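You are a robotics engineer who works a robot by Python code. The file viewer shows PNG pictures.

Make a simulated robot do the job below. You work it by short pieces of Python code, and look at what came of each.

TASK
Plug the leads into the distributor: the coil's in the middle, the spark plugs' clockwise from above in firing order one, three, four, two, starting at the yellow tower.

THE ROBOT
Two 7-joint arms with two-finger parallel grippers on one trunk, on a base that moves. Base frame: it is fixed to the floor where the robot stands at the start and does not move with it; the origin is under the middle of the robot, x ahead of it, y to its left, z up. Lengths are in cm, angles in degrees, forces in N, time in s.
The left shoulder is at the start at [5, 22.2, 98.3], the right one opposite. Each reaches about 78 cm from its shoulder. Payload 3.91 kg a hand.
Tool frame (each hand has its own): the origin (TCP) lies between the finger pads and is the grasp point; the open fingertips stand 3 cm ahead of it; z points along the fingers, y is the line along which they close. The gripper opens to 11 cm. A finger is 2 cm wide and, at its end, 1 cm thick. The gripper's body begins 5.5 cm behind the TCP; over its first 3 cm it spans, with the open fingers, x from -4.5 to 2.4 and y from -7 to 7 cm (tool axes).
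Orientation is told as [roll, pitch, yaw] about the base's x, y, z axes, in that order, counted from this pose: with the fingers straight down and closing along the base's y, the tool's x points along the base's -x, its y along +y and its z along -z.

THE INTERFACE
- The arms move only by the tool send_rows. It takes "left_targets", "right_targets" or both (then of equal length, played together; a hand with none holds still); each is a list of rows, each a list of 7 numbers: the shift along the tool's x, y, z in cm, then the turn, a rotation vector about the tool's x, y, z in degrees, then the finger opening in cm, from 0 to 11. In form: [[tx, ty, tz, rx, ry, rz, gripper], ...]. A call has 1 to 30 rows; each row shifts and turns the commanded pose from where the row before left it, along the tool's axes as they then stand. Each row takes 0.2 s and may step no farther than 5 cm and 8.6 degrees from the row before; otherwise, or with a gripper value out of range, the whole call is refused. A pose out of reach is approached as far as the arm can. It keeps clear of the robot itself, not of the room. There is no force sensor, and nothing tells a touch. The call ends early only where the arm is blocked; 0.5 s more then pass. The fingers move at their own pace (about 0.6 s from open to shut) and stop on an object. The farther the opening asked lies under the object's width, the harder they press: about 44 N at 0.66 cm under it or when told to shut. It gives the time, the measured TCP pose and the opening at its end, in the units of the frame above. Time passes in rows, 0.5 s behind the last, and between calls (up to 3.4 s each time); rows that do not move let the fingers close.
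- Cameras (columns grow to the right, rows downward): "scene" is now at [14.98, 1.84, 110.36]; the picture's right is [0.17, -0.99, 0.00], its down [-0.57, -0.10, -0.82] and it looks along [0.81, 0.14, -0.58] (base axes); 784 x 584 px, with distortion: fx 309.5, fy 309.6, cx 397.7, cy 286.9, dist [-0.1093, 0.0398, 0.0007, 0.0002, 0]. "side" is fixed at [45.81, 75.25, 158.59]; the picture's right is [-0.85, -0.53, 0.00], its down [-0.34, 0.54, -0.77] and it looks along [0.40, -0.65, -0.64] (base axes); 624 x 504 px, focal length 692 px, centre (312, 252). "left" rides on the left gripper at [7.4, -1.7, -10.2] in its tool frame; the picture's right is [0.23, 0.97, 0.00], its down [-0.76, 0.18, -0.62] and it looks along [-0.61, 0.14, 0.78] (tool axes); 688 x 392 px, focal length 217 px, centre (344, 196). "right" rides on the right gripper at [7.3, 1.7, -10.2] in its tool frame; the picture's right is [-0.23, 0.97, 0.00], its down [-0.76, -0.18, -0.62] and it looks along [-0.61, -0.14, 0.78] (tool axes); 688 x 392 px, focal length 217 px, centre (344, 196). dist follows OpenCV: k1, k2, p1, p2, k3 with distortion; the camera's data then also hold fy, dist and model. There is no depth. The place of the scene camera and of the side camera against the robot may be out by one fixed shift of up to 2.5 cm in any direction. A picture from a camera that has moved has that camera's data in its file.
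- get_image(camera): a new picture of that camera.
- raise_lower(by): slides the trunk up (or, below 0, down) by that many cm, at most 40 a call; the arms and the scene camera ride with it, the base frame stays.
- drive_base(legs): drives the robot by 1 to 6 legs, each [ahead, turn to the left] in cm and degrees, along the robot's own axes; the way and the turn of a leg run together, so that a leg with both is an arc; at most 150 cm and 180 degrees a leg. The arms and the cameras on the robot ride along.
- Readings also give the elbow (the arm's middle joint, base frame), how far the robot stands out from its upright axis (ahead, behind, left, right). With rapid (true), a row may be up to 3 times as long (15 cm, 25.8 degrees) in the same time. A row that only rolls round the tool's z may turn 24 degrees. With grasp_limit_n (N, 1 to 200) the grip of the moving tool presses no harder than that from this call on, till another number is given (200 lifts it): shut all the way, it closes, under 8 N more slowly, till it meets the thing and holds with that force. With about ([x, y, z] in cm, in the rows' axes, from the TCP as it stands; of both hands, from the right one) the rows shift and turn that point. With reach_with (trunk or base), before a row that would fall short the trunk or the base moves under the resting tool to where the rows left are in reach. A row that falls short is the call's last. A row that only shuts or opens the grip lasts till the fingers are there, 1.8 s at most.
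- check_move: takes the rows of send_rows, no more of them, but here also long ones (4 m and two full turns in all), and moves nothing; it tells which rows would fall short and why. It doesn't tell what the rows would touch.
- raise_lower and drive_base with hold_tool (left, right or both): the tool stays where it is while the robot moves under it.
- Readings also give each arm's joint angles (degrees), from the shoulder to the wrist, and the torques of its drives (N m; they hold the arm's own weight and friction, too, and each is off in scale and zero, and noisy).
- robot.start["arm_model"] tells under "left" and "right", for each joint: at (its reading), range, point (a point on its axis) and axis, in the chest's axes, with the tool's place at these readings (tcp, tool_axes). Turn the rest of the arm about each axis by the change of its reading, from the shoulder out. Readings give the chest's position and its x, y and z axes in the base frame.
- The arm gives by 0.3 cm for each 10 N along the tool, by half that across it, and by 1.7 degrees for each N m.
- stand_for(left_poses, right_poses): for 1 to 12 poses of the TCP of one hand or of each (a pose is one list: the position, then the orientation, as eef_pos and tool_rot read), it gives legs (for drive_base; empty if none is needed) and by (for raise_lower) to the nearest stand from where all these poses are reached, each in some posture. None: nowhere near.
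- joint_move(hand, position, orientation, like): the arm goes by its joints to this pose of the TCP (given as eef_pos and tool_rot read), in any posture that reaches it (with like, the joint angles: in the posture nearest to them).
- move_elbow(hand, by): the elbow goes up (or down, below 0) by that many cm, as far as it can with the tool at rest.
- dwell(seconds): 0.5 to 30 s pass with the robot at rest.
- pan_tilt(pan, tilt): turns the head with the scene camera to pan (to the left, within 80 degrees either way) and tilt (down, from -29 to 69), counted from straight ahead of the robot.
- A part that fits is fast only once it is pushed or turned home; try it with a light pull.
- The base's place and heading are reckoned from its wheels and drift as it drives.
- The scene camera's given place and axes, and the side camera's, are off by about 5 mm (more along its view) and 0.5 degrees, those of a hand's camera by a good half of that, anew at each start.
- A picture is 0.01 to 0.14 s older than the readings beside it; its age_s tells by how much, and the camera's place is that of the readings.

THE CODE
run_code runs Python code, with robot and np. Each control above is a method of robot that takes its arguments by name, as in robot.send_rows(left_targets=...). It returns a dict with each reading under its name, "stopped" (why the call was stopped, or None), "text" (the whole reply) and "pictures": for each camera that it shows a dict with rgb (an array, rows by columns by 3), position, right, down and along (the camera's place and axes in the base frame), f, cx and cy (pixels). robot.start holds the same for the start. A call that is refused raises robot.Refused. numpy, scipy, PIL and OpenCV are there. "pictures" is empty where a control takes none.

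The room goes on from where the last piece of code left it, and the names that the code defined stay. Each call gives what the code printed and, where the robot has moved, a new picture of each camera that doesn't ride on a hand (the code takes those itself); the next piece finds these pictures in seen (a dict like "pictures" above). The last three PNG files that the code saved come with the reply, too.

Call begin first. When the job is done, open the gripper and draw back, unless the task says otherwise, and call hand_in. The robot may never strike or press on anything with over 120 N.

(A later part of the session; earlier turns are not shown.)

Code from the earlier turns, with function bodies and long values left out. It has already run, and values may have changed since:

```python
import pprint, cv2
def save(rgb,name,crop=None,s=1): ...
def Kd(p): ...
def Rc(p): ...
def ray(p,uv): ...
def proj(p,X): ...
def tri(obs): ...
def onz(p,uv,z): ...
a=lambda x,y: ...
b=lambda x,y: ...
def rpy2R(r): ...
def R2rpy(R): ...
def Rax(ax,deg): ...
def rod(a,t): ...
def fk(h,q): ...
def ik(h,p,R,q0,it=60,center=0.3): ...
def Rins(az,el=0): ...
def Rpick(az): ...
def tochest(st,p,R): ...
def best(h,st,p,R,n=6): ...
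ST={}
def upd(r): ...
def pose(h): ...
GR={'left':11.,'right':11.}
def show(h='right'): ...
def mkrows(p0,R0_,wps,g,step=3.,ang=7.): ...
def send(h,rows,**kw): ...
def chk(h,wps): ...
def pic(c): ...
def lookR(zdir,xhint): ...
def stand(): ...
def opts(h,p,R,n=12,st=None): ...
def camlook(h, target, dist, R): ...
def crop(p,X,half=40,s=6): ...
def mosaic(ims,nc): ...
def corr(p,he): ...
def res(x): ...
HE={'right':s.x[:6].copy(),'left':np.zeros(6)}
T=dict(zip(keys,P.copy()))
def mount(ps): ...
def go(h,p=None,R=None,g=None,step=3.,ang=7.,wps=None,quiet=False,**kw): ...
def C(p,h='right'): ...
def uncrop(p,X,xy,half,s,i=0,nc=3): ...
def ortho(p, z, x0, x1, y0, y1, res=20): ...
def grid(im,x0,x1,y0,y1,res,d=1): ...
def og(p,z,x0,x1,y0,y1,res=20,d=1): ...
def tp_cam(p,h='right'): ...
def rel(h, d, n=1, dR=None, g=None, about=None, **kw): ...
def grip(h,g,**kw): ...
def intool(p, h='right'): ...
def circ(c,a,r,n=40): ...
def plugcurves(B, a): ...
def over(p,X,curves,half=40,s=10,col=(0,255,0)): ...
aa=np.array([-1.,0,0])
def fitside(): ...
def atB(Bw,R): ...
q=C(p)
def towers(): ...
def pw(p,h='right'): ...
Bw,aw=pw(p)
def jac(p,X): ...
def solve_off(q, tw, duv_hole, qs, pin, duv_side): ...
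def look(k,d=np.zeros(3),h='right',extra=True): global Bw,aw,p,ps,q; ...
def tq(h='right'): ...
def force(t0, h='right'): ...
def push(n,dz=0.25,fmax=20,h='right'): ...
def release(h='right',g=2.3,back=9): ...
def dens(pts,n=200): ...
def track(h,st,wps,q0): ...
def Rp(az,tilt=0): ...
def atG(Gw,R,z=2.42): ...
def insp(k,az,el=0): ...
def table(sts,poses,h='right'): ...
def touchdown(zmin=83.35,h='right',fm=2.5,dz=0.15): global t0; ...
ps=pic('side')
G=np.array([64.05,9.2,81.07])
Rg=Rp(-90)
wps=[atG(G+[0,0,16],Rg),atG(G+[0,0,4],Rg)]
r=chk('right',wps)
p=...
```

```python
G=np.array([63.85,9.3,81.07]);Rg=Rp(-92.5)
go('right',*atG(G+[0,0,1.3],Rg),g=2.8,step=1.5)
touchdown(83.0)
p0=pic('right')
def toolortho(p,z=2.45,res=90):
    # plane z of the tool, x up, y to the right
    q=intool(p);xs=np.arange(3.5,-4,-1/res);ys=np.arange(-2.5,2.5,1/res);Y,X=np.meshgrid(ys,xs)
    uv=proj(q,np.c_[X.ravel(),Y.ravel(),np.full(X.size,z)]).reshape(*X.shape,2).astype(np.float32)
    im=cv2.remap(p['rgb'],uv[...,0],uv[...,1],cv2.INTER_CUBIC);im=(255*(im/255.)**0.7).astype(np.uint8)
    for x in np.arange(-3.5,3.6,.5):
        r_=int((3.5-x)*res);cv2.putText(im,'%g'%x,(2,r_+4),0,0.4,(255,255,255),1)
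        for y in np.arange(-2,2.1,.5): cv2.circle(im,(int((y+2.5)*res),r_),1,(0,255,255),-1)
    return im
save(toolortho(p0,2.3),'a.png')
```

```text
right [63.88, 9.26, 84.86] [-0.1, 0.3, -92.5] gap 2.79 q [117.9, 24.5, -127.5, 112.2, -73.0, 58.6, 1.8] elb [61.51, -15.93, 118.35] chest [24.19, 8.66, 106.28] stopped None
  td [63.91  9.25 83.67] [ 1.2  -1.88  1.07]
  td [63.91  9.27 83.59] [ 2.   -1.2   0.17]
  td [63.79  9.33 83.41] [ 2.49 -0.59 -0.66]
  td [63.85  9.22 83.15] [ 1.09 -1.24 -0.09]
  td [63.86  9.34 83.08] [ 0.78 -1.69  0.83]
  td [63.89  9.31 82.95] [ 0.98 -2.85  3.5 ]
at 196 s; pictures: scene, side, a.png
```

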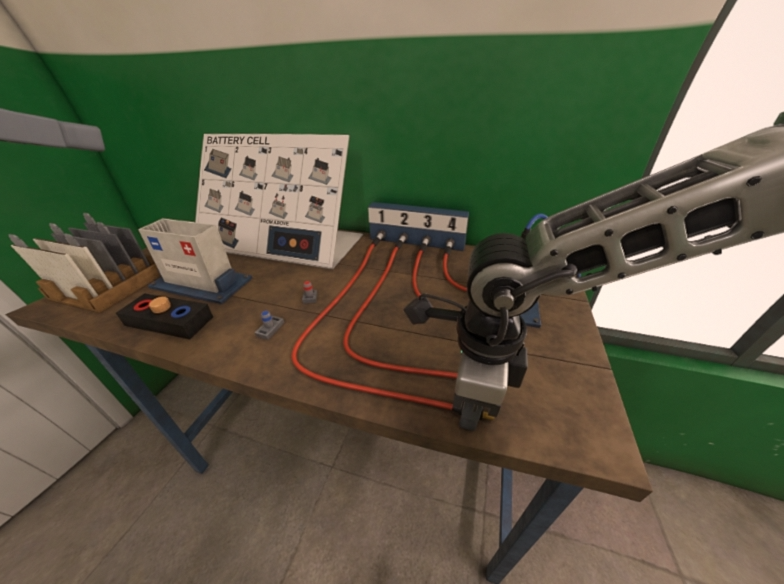

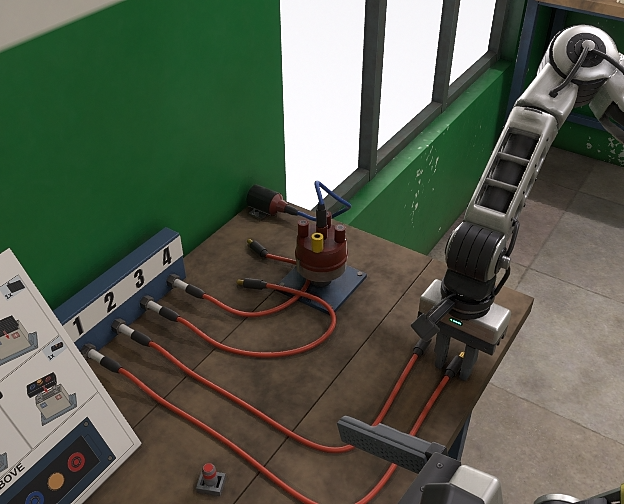

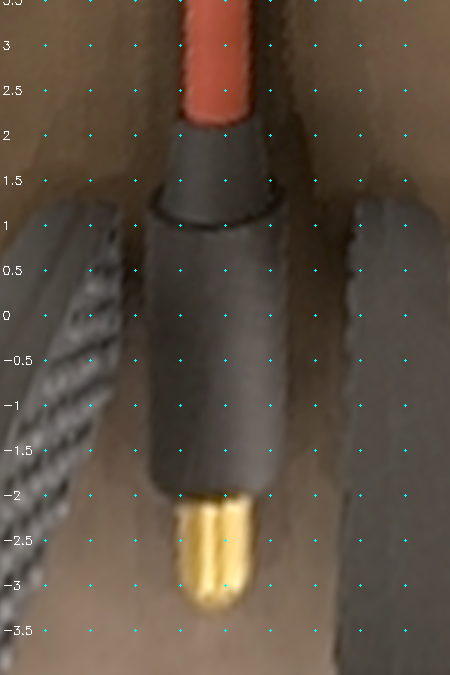

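```python
tR=pose('right')[1];rel('right',tR@[0,-0.15,-0.17],1)
for g in (2.0,0): grip('right',g)
show();p1=pic('right')
rel('right',[0.5,-0.5,4],4);p2=pic('right')
Bt=np.array([-1.55,0.05,2.35])
save(mosaic([over(intool(q),[-0.3,0,2.4],plugcurves(Bt,aa),40,9) for q in(p1,p2)],2),'a.png')
wps=[atB([67,5,91],Rins(88,65)),atB([73,5,96],Rins(75,25)),atB([79,6,97],Rins(40,5)),atB([84,7.5,96.5],Rins(5,0)),atB(T['1']+[-0.5,0.5,3.6],Rins(-10,0))]
chk('right',wps);track('right',stand(),wps,ST['right_joint angles'])
```

```text
right [63.79, 9.27, 83.07] [0.0, 0.3, -92.5] gap 1.39 q [115.6, 24.1, -128.3, 112.2, -75.8, 57.1, 3.2] elb [62.2, -15.59, 117.26] chest [24.02, 8.66, 106.21] stopped None
every row is in reach
  err 0.0 minmargin 25 [103, 57, -95, 118, -76, 67, -13] elbow [58.0, -30.0, 110.0]
  err 0.0 minmargin 25 [81, 75, -79, 118, -61, 33, -33] elbow [51.0, -36.0, 105.0]
  err 0.0 minmargin 0 [30, 56, -33, 128, -164, 36, 48] elbow [51.0, -32.0, 92.0]
  err 6.7 minmargin 0 [15, -23, 8, 120, -164, 38, -34] elbow [41.0, 2.0, 80.0]
  err 37.3 minmargin 0 [35, -23, 29, 122, -164, 9, -99] elbow [49.0, 3.0, 84.0]
at 199 s; pictures: scene, side, a.png
```

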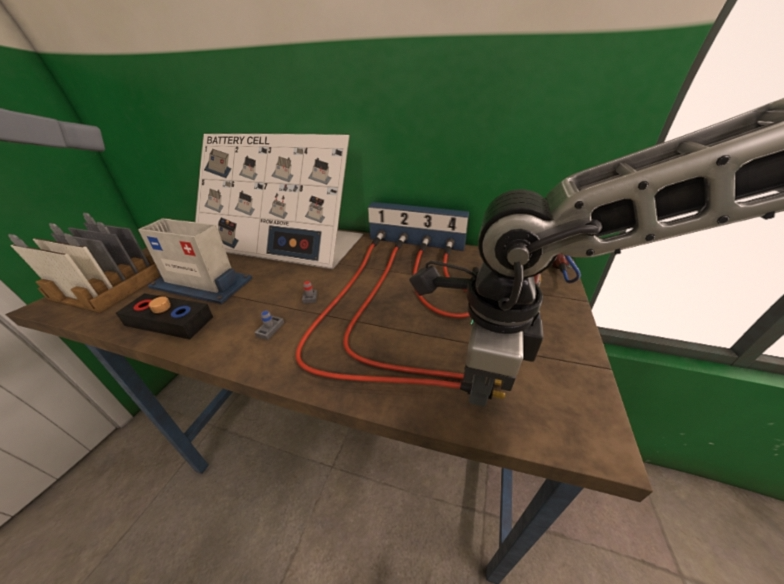

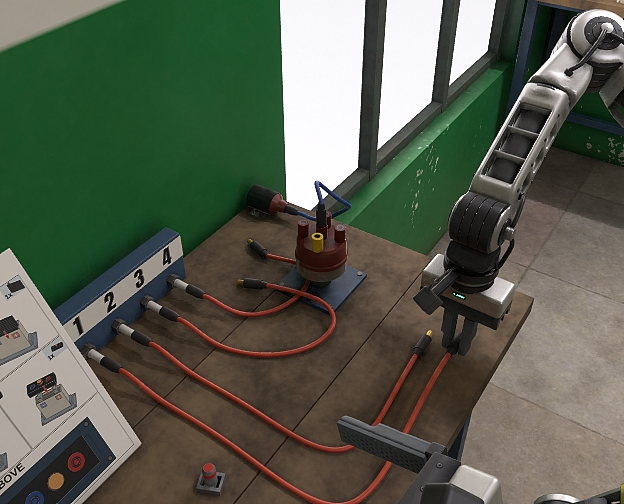

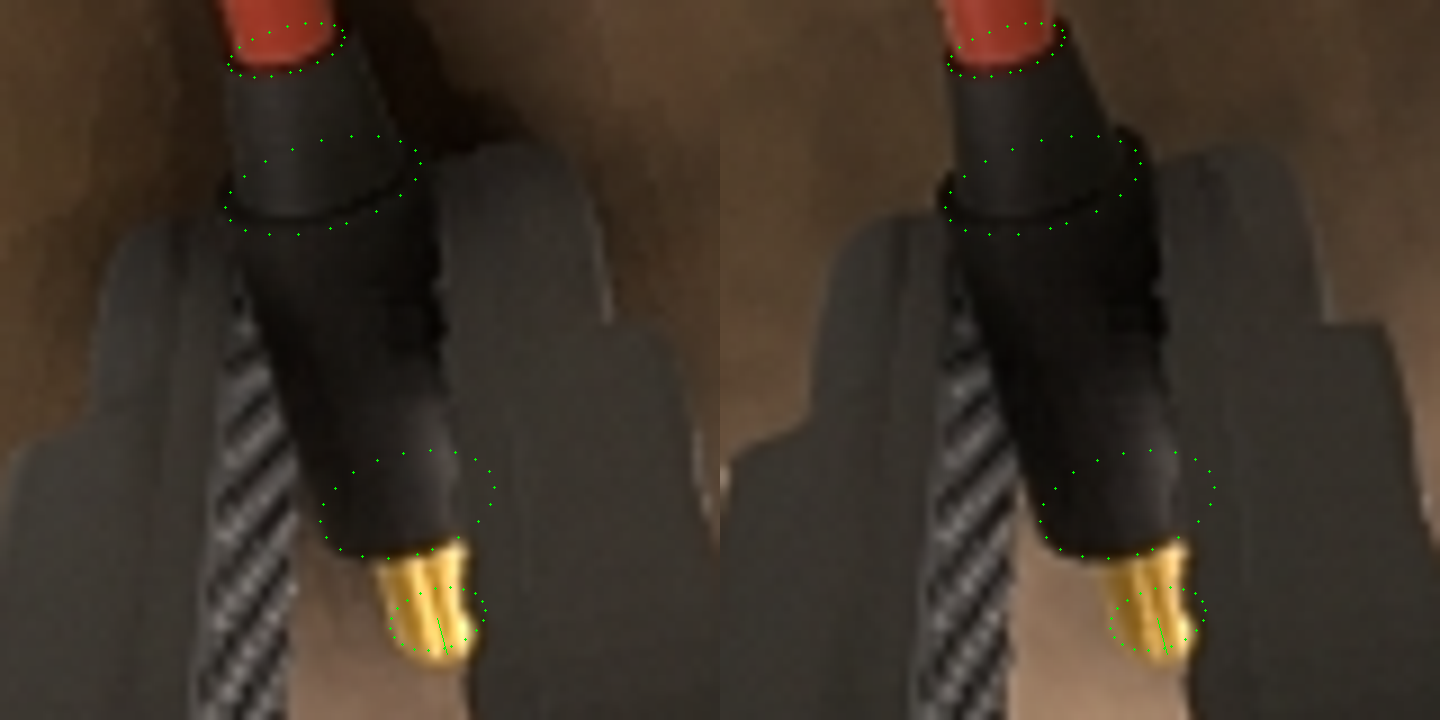

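```python
wps=[atB([67,5,91],Rins(88,60)),atB([73,5,96],Rins(85,15)),atB([76,5,97],Rins(80,0))]
go('right',wps=wps,step=2,ang=6)
def chkfine(h,wps,step=2,ang=6):
    p0,R0_=pose(h);rows=mkrows(p0,R0_,wps,GR[h],step,ang)
    r=robot.check_move(**{h+'_targets':rows[:30]});print(len(rows),r['text']);return 'every row' in r['text']
wps=[atB([80,6,97],Rins(40,0)),atB([84,7.5,96.5],Rins(5,0)),atB(T['1']+[-0.5,0.5,3.6],Rins(-10,0))]
chkfine('right',wps)
```

```text
right [75.58, 2.9, 98.63] [107.6, 89.9, 7.7] gap 1.39 q [72.9, 72.2, -84.0, 105.3, 5.6, 33.0, -105.9] elb [51.7, -35.41, 103.11] chest [24.01, 8.66, 106.15] stopped None
16 every row is in reach
at 203 s; pictures: scene, side
```

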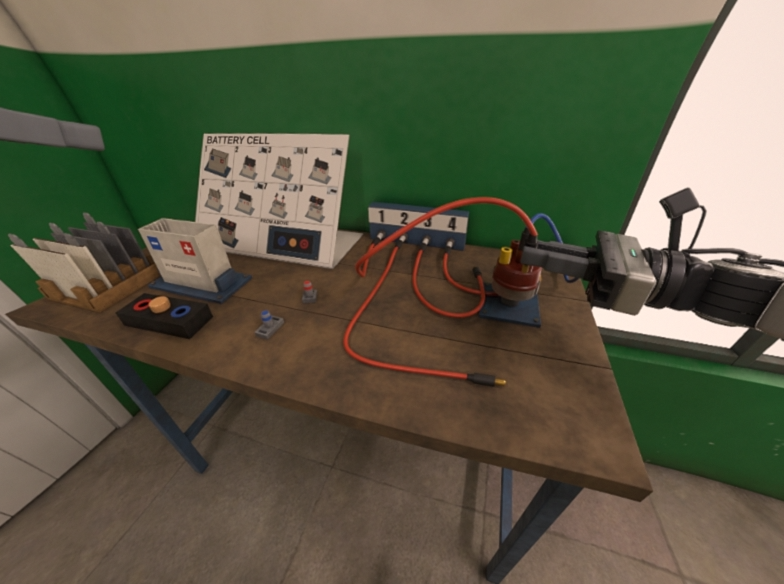

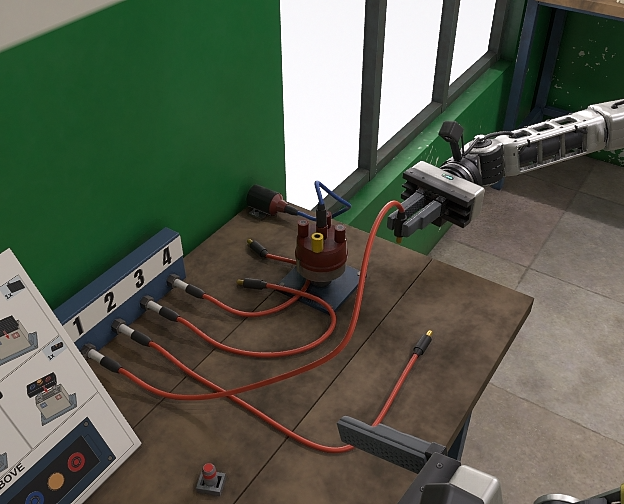

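```python
go('right',wps=wps[:1],step=2,ang=6)
ps=pic('side');save(ps['rgb'],'a.png')
if not ST['bad']: go('right',wps=wps[1:2],step=2,ang=6)
```

```text
right [78.25, 4.54, 98.39] [10.5, 89.8, -129.9] gap 1.39 q [24.4, 51.8, -28.7, 125.9, 10.3, -30.7, -132.8] elb [49.64, -31.43, 89.32] chest [24.02, 8.66, 106.19] stopped None
right [81.6, 7.39, 98.07] [150.1, 90.0, -24.8] gap 1.39 q [29.4, 18.6, -34.6, 117.5, -32.5, -67.1, -130.5] elb [51.51, -15.85, 82.08] chest [24.02, 8.65, 106.19] stopped None
at 206 s; pictures: scene, side, a.png
```

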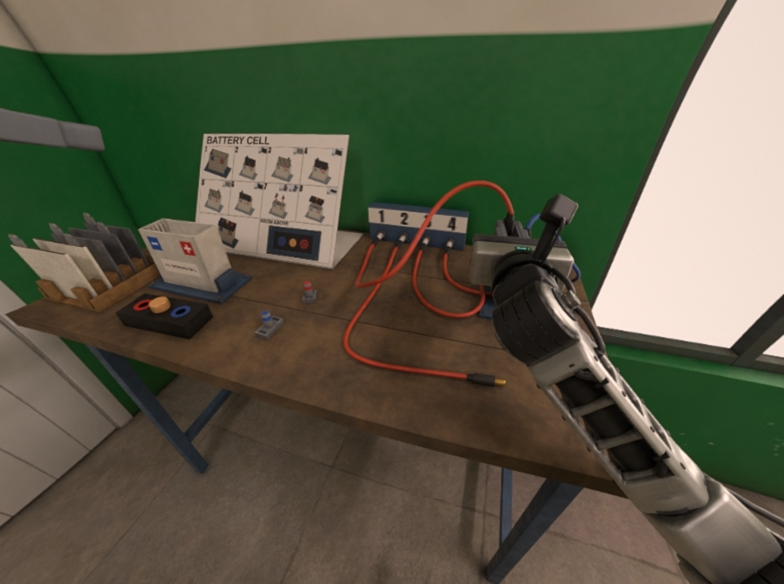

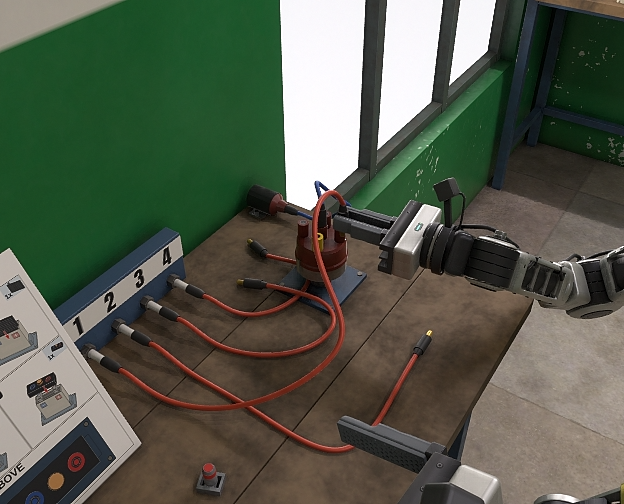

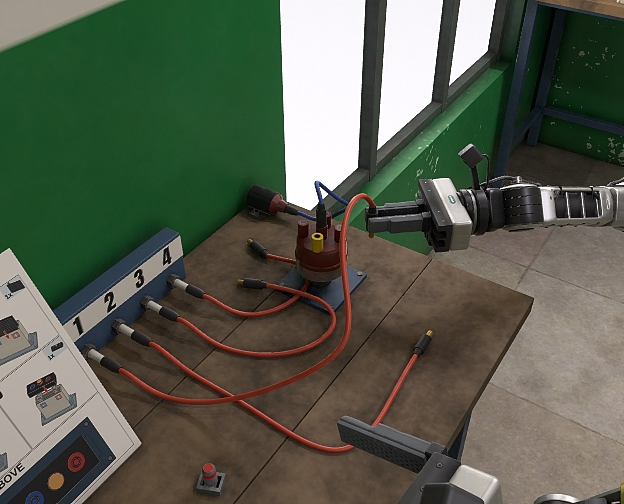

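```python
r=upd(robot.move_elbow(hand='right',by=15));show()
if chkfine('right',wps[2:]):
    go('right',*wps[2],step=1.5,ang=5)
    d=np.zeros(3);look('1',d)
```

```text
right [81.6, 7.36, 98.11] [-175.3, 89.9, 9.9] gap 1.39 q [66.7, 40.6, -79.5, 117.7, -17.7, -84.6, -93.6] elb [60.53, -23.28, 96.69] chest [24.12, 8.62, 106.03] stopped None
3 every row is in reach
right [85.81, 7.29, 97.41] [22.5, 90.0, -167.6] gap 1.39 q [67.4, 29.7, -78.1, 101.2, -19.2, -93.5, -94.0] elb [62.2, -17.86, 96.29] chest [24.12, 8.62, 106.04] stopped None
B-T read [-0.48  0.38  3.67] with offset [-0.48  0.38  3.67] axis [-0.  0. -1.] tq [9.84, 1.41, 4.28, 0.87, -0.88, 0.18, 0.03]
at 210 s; pictures: scene, side, a.png
```

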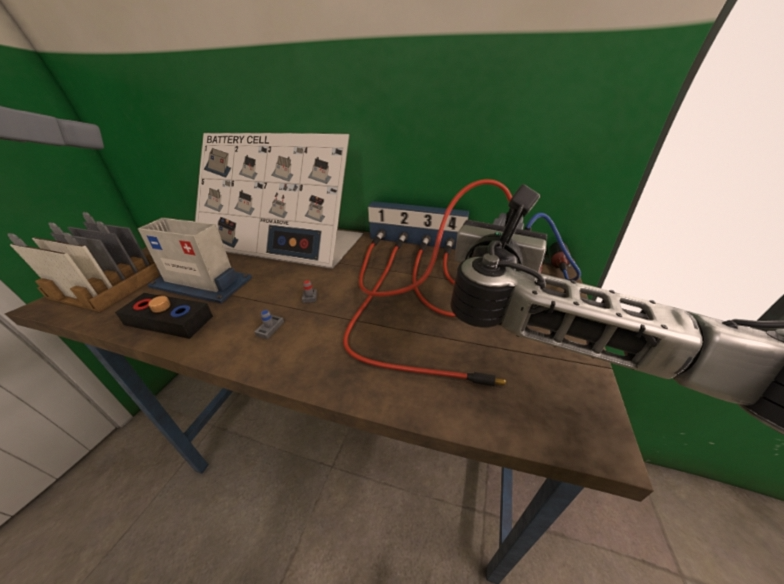

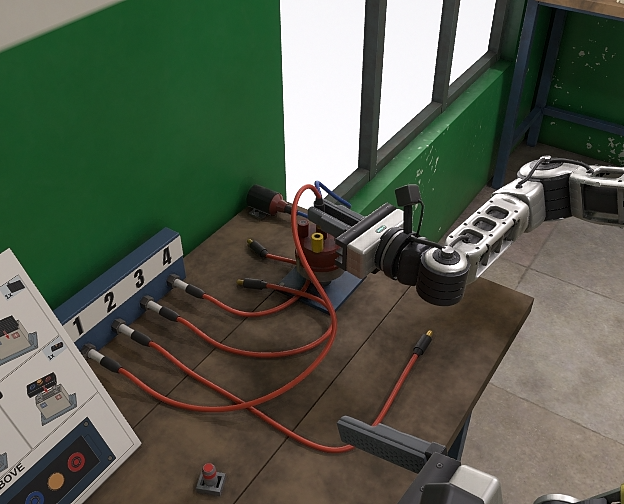

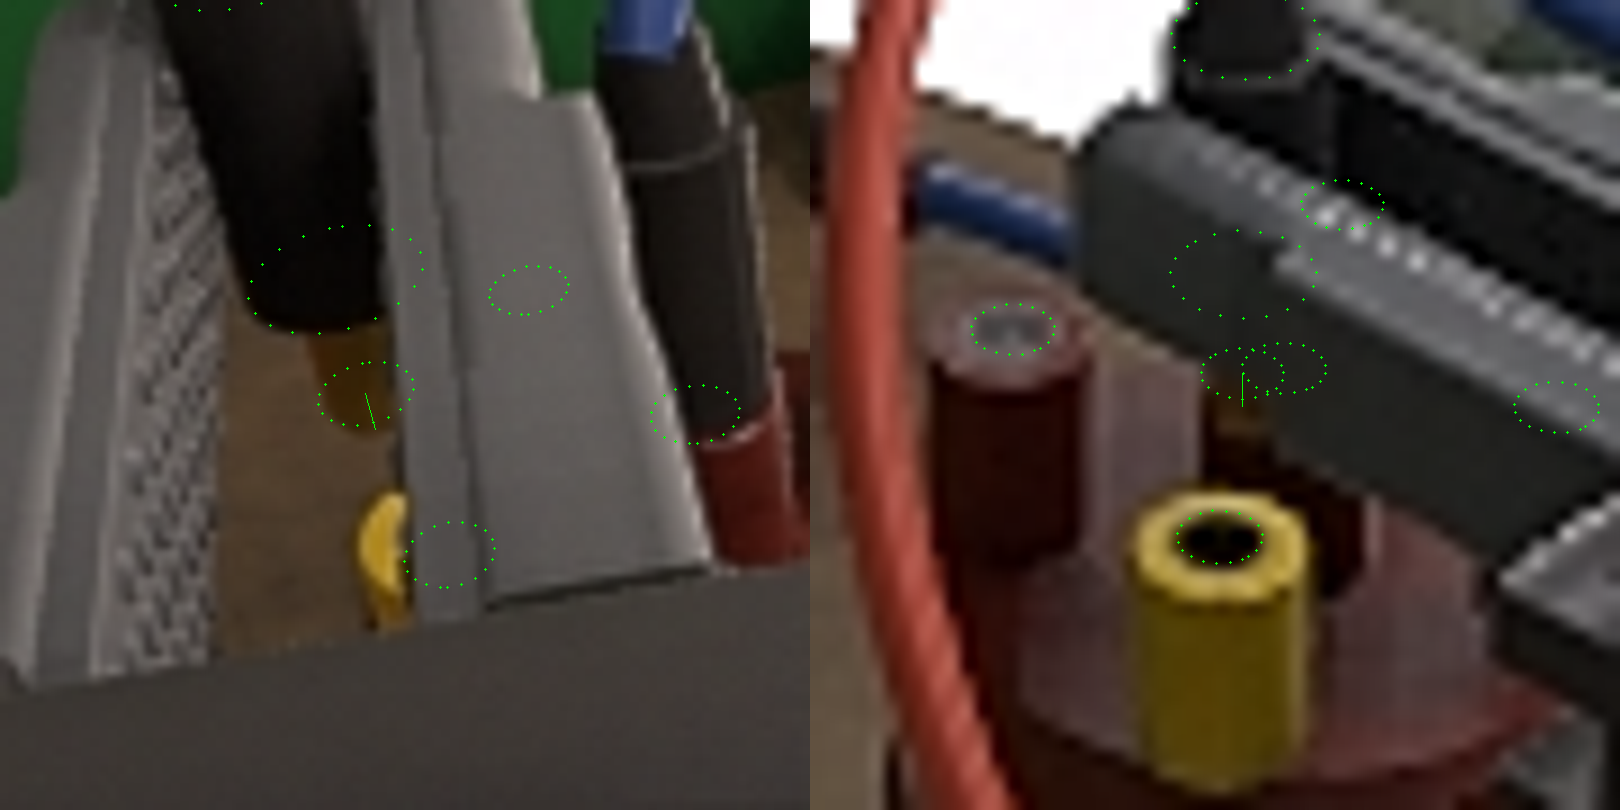

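```python
d=solve_off(q,T['1'],(-1.1,-2.0),corr(ps,HE['side']),Bw+1.2*aw,(-3/15,18/15))
mv=T['1']+[0,0,2.1]-(Bw+d);print(mv)
rel('right',mv*[1,1,0.3],2);rel('right',mv*[0,0,0.7],3);show()
look('1',d)
```

```text
offset [ 0.05 -0.05 -0.29] res [0.02 0.08 0.09 0.1 ]
[ 0.43 -0.33 -1.28]
right [86.31, 6.88, 96.16] [12.6, 89.8, -177.3] gap 1.39 q [66.2, 30.2, -78.7, 100.1, -20.2, -92.2, -92.5] elb [61.73, -18.23, 95.99] chest [24.13, 8.62, 106.04] stopped None
B-T read [-0.09  0.15  2.3 ] with offset [-0.04  0.1   2.01] axis [-0.  0. -1.] tq [9.58, 0.53, 4.37, 0.92, -1.02, 0.07, 0.1]
at 213 s; pictures: scene, side, a.png
```

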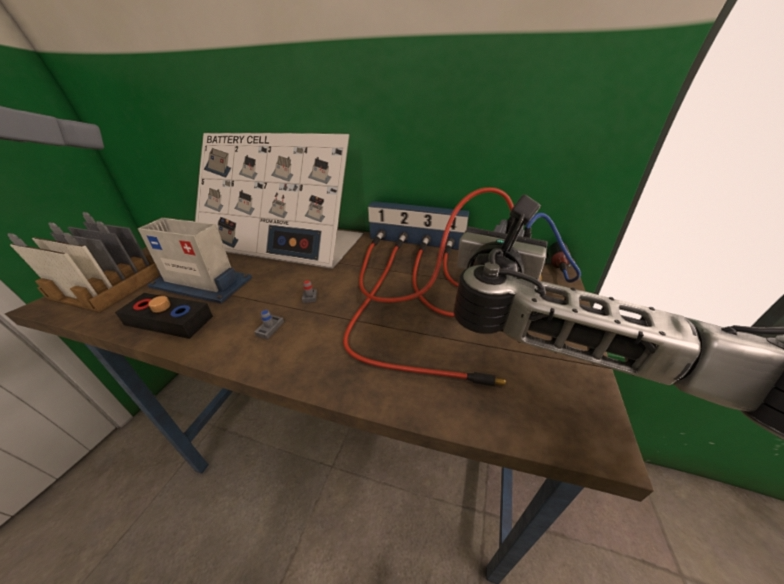

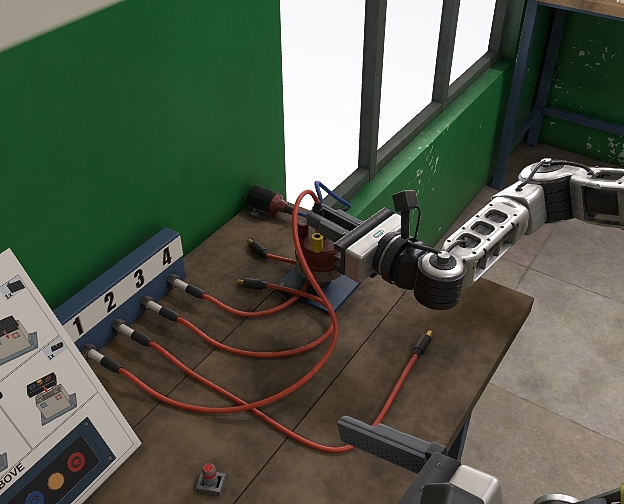

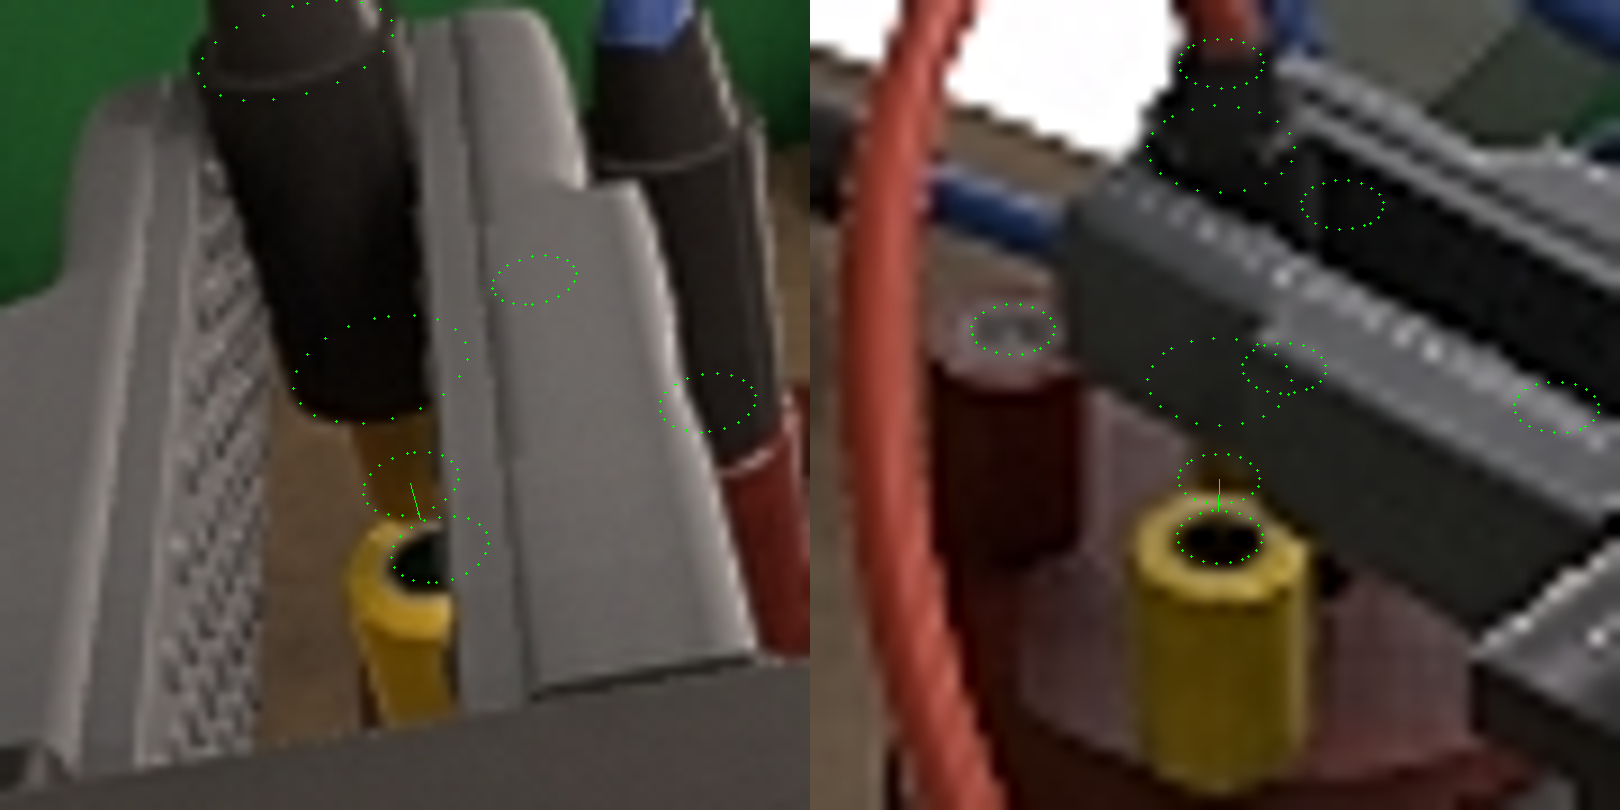

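```python
dd=solve_off(q,T['1']-d,(-4/9,11/9),corr(ps,HE['side']),Bw+d+1.2*aw,(0,-4/15));d=d+dd
mv=T['1']+[0,0,1.8]-(Bw+d);print(mv)
rel('right',mv,2);t0=tq();z0=pose('right')[0]
push(3,0.28,6)
look('1',d)
```

```text
offset [ 0.05 -0.06  0.04] res [ 0.01 -0.16 -0.11 -0.29]
[-0.01 -0.04 -0.25]
0 [-0.03 -0.02 -0.27] F [ 2.31  0.89 -0.24] 1.39
1 [-0.14 -0.09 -0.5 ] F [-0.19  0.25 -0.4 ] 1.39
2 [-0.17  0.04 -0.81] F [3.59 2.4  0.88] 1.39
B-T read [-0.06  0.17  1.38] with offset [0.04 0.06 1.13] axis [ 0.  0. -1.] tq [8.69, 1.62, 3.55, 1.35, -0.65, -0.19, 0.04]
at 220 s; pictures: scene, side, a.png
```

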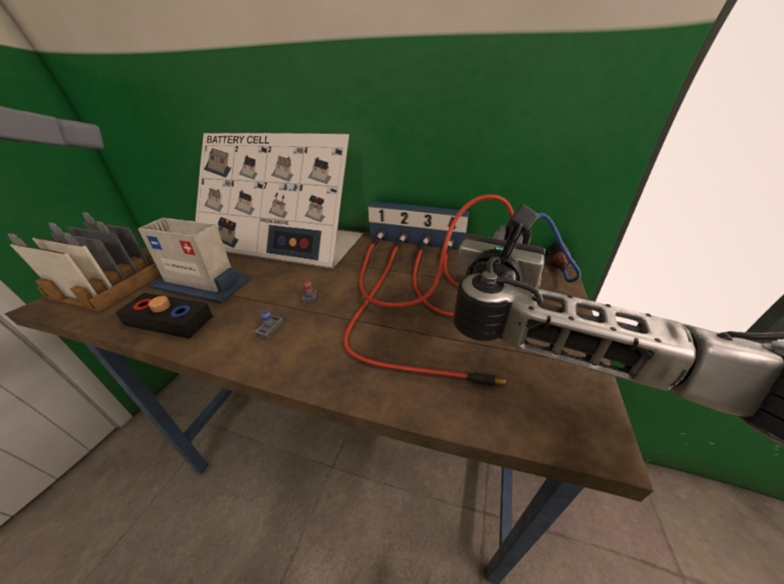

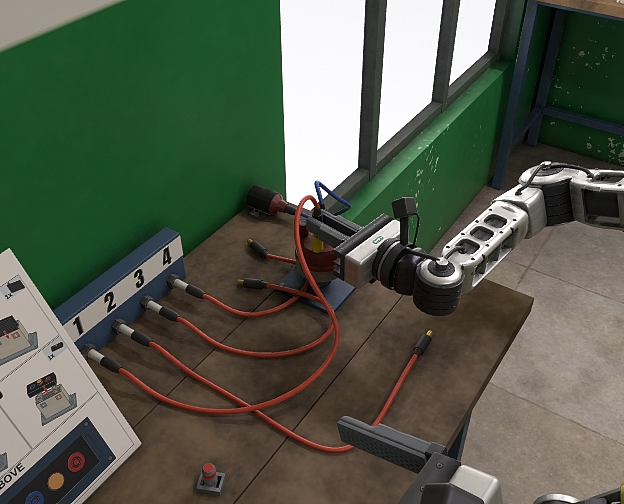

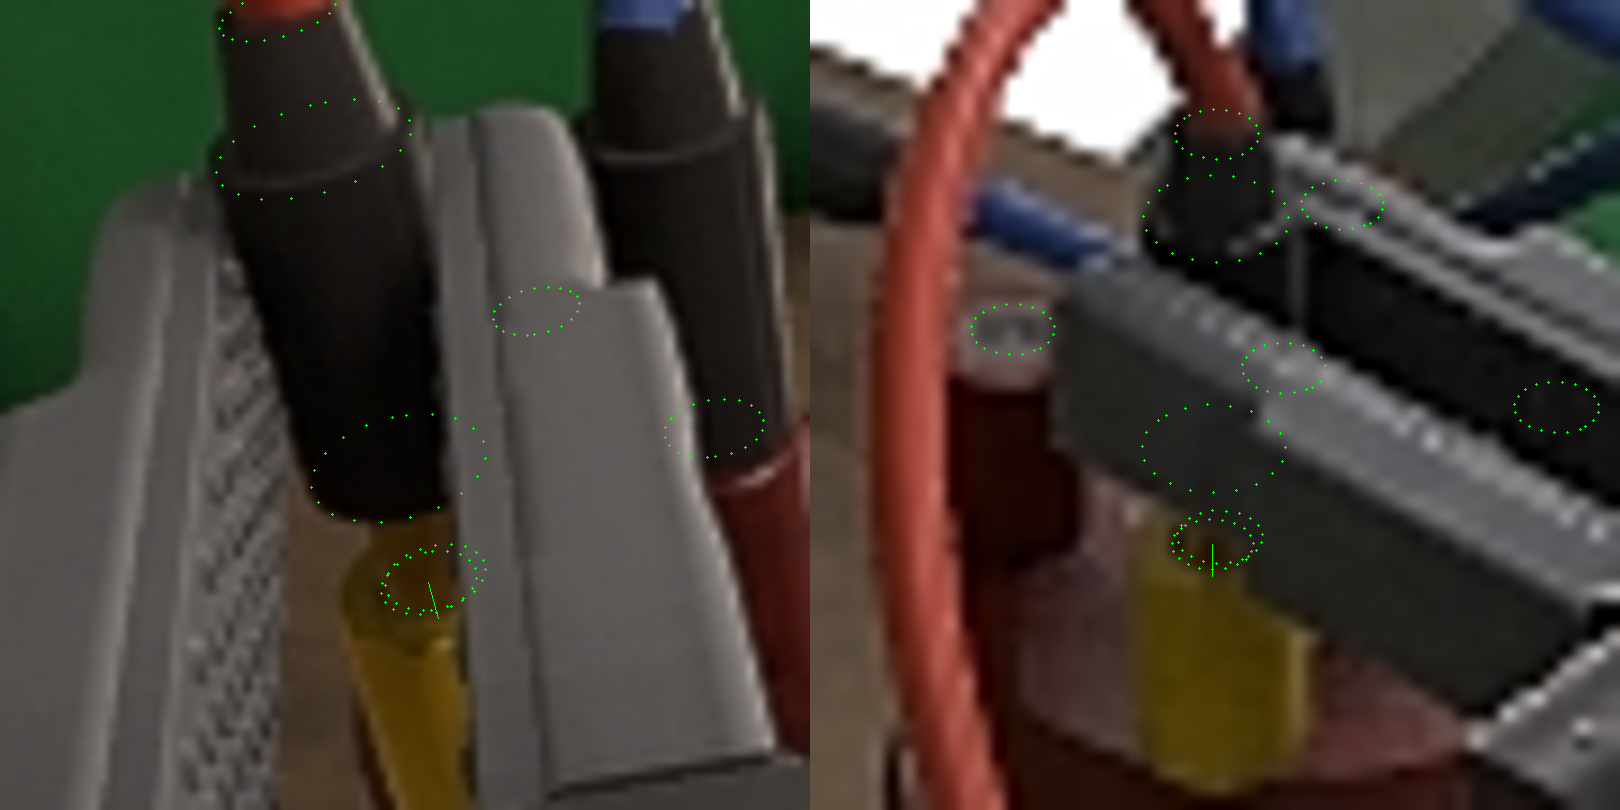

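```python
push(14,0.25,16)
look('1',d)
def pulltest(k,h='right'):
    for i in range(12):
        rel(h,[0,0,0.2],1);F=force(t0,h);print('up',i,pose(h)[0]-z0,F)
        if F[2]<-2:break
    p=pic(h);print(pw(p,h)[0]+d-T[k]);save(crop(C(p,h),T[k]+[0,0,1.8],45,9),'b.png')
```

```text
0 [-0.18  0.02 -0.84] F [1.27 1.2  3.34] 1.39
1 [ 0.02  0.   -1.18] F [3.8  0.01 3.77] 1.39
2 [ 0.04  0.05 -1.44] F [3.93 0.12 3.41] 1.39
3 [-0.1   0.03 -1.54] F [ 4.   -0.31  5.18] 1.39
4 [ 0.01  0.01 -1.54] F [ 4.77 -0.15  6.26] 1.39
5 [-0.06  0.1  -1.74] F [ 4.34 -0.74  8.3 ] 1.39
6 [-0.06 -0.04 -2.04] F [6.06 2.17 6.28] 1.39
7 [-0.06 -0.04 -2.09] F [4.43 1.38 8.51] 1.39
8 [-0.09 -0.04 -2.12] F [ 4.54  1.6  11.28] 1.39
9 [-0.1  -0.04 -2.13] F [ 5.06  1.93 13.7 ] 1.39
10 [-0.11 -0.04 -2.14] F [ 4.06  1.38 16.25] 1.39
B-T read [ 0.11  0.02 -0.03] with offset [ 0.21 -0.09 -0.28] axis [ 0.03  0.   -1.  ] tq [-0.13, 0.93, -1.12, -0.14, 3.02, -0.37, 0.11]
at 227 s; pictures: scene, side, a.png
```

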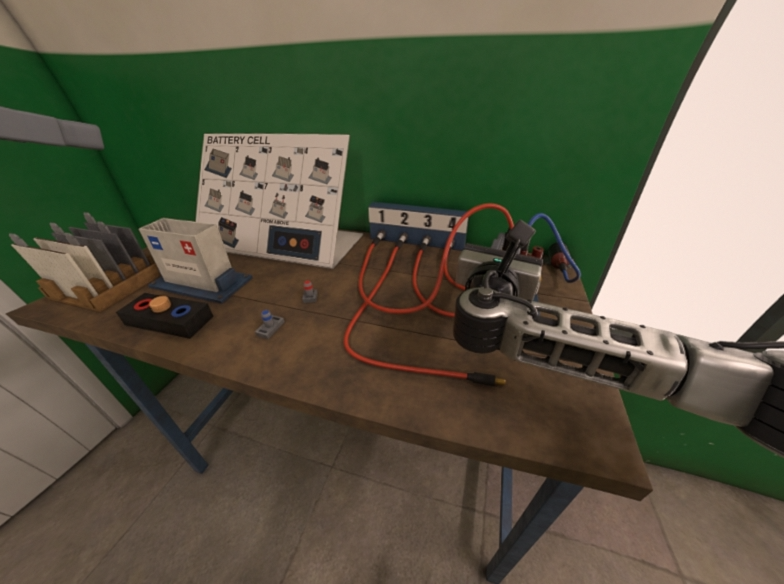

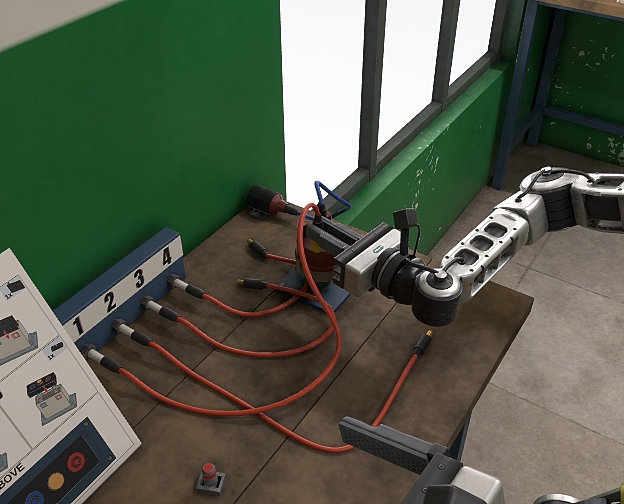

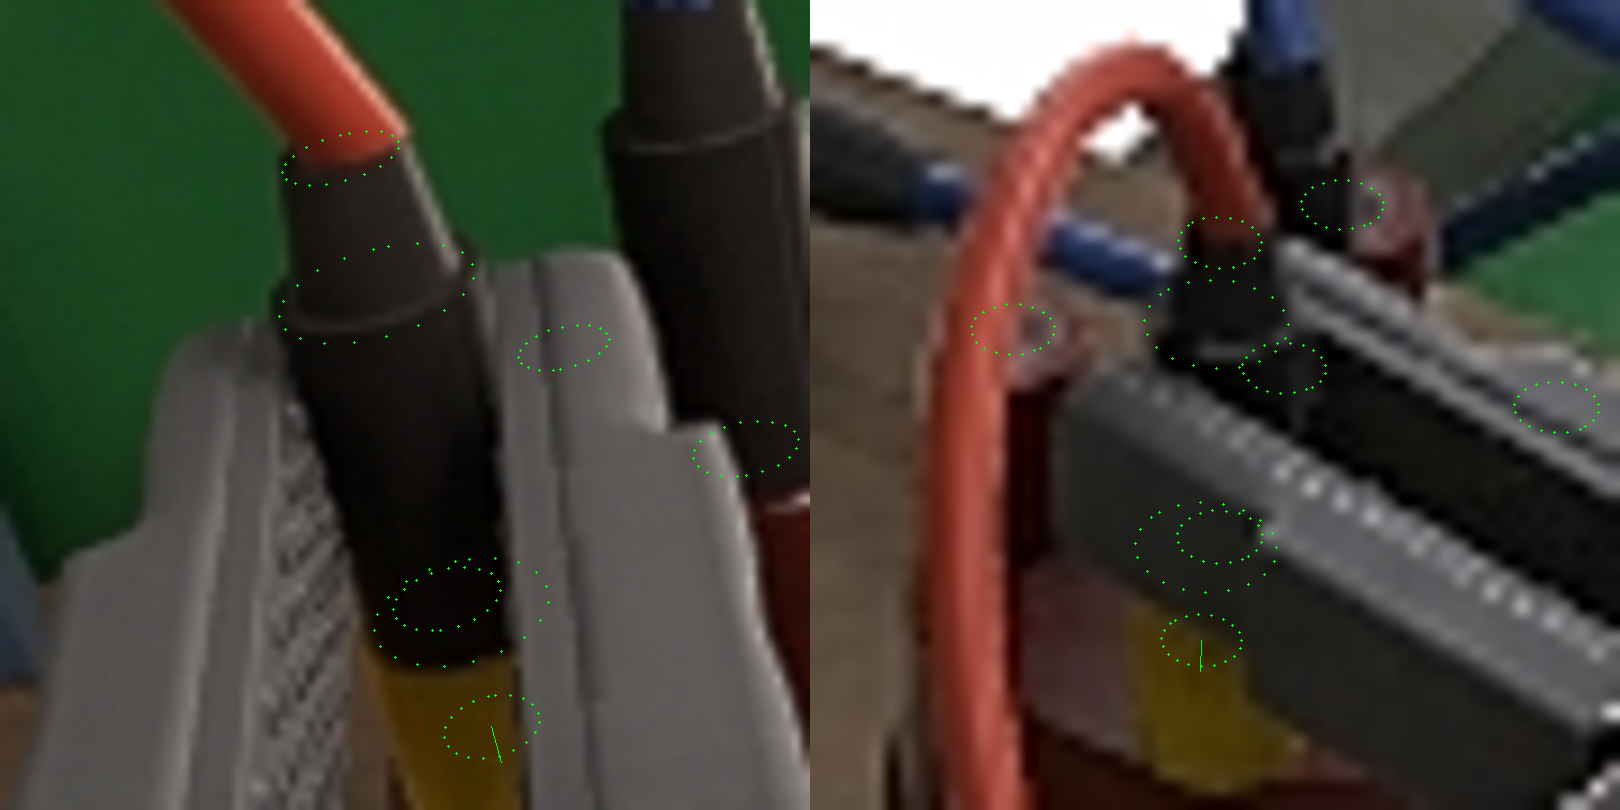

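```python
pulltest('1')
release(g=1.95,back=9)
p=pic('right');save(p['rgb'],'a.png',(200,20,560,260),4)
ps=pic('side');save(ps['rgb'],'c.png',(220,150,400,330),5)
```

```text
up 0 [-0.12 -0.04 -2.14] [ 3.98 -0.66 14.76]
up 1 [-0.11 -0.03 -2.14] [ 1.93 -1.43 13.26]
up 2 [-0.1  -0.03 -2.13] [ 5.05  0.02 10.14]
up 3 [-0.09 -0.02 -2.12] [5.15 0.35 8.06]
up 4 [-0.08 -0.02 -2.11] [4.01 0.27 6.47]
up 5 [-0.07 -0.02 -2.1 ] [6.69 1.56 4.18]
up 6 [-0.07 -0.03 -2.1 ] [7.31 1.8  1.38]
up 7 [-0.06 -0.03 -2.08] [ 8.48  3.28 -1.13]
up 8 [-0.04 -0.04 -2.07] [ 8.23  4.3  -2.85]
[ 0.25 -0.02 -0.31]
press [4.37 1.69 7.76]
eased [8.58 3.69 1.05]
right [77.31, 8.45, 95.68] [150.2, 89.9, -39.4] gap 1.9 q [63.1, 27.7, -82.2, 114.7, -25.5, -108.7, -95.4] elb [61.73, -17.03, 94.0] chest [24.04, 8.51, 105.99] stopped None
at 235 s; pictures: scene, side, b.png, a.png, c.png
```

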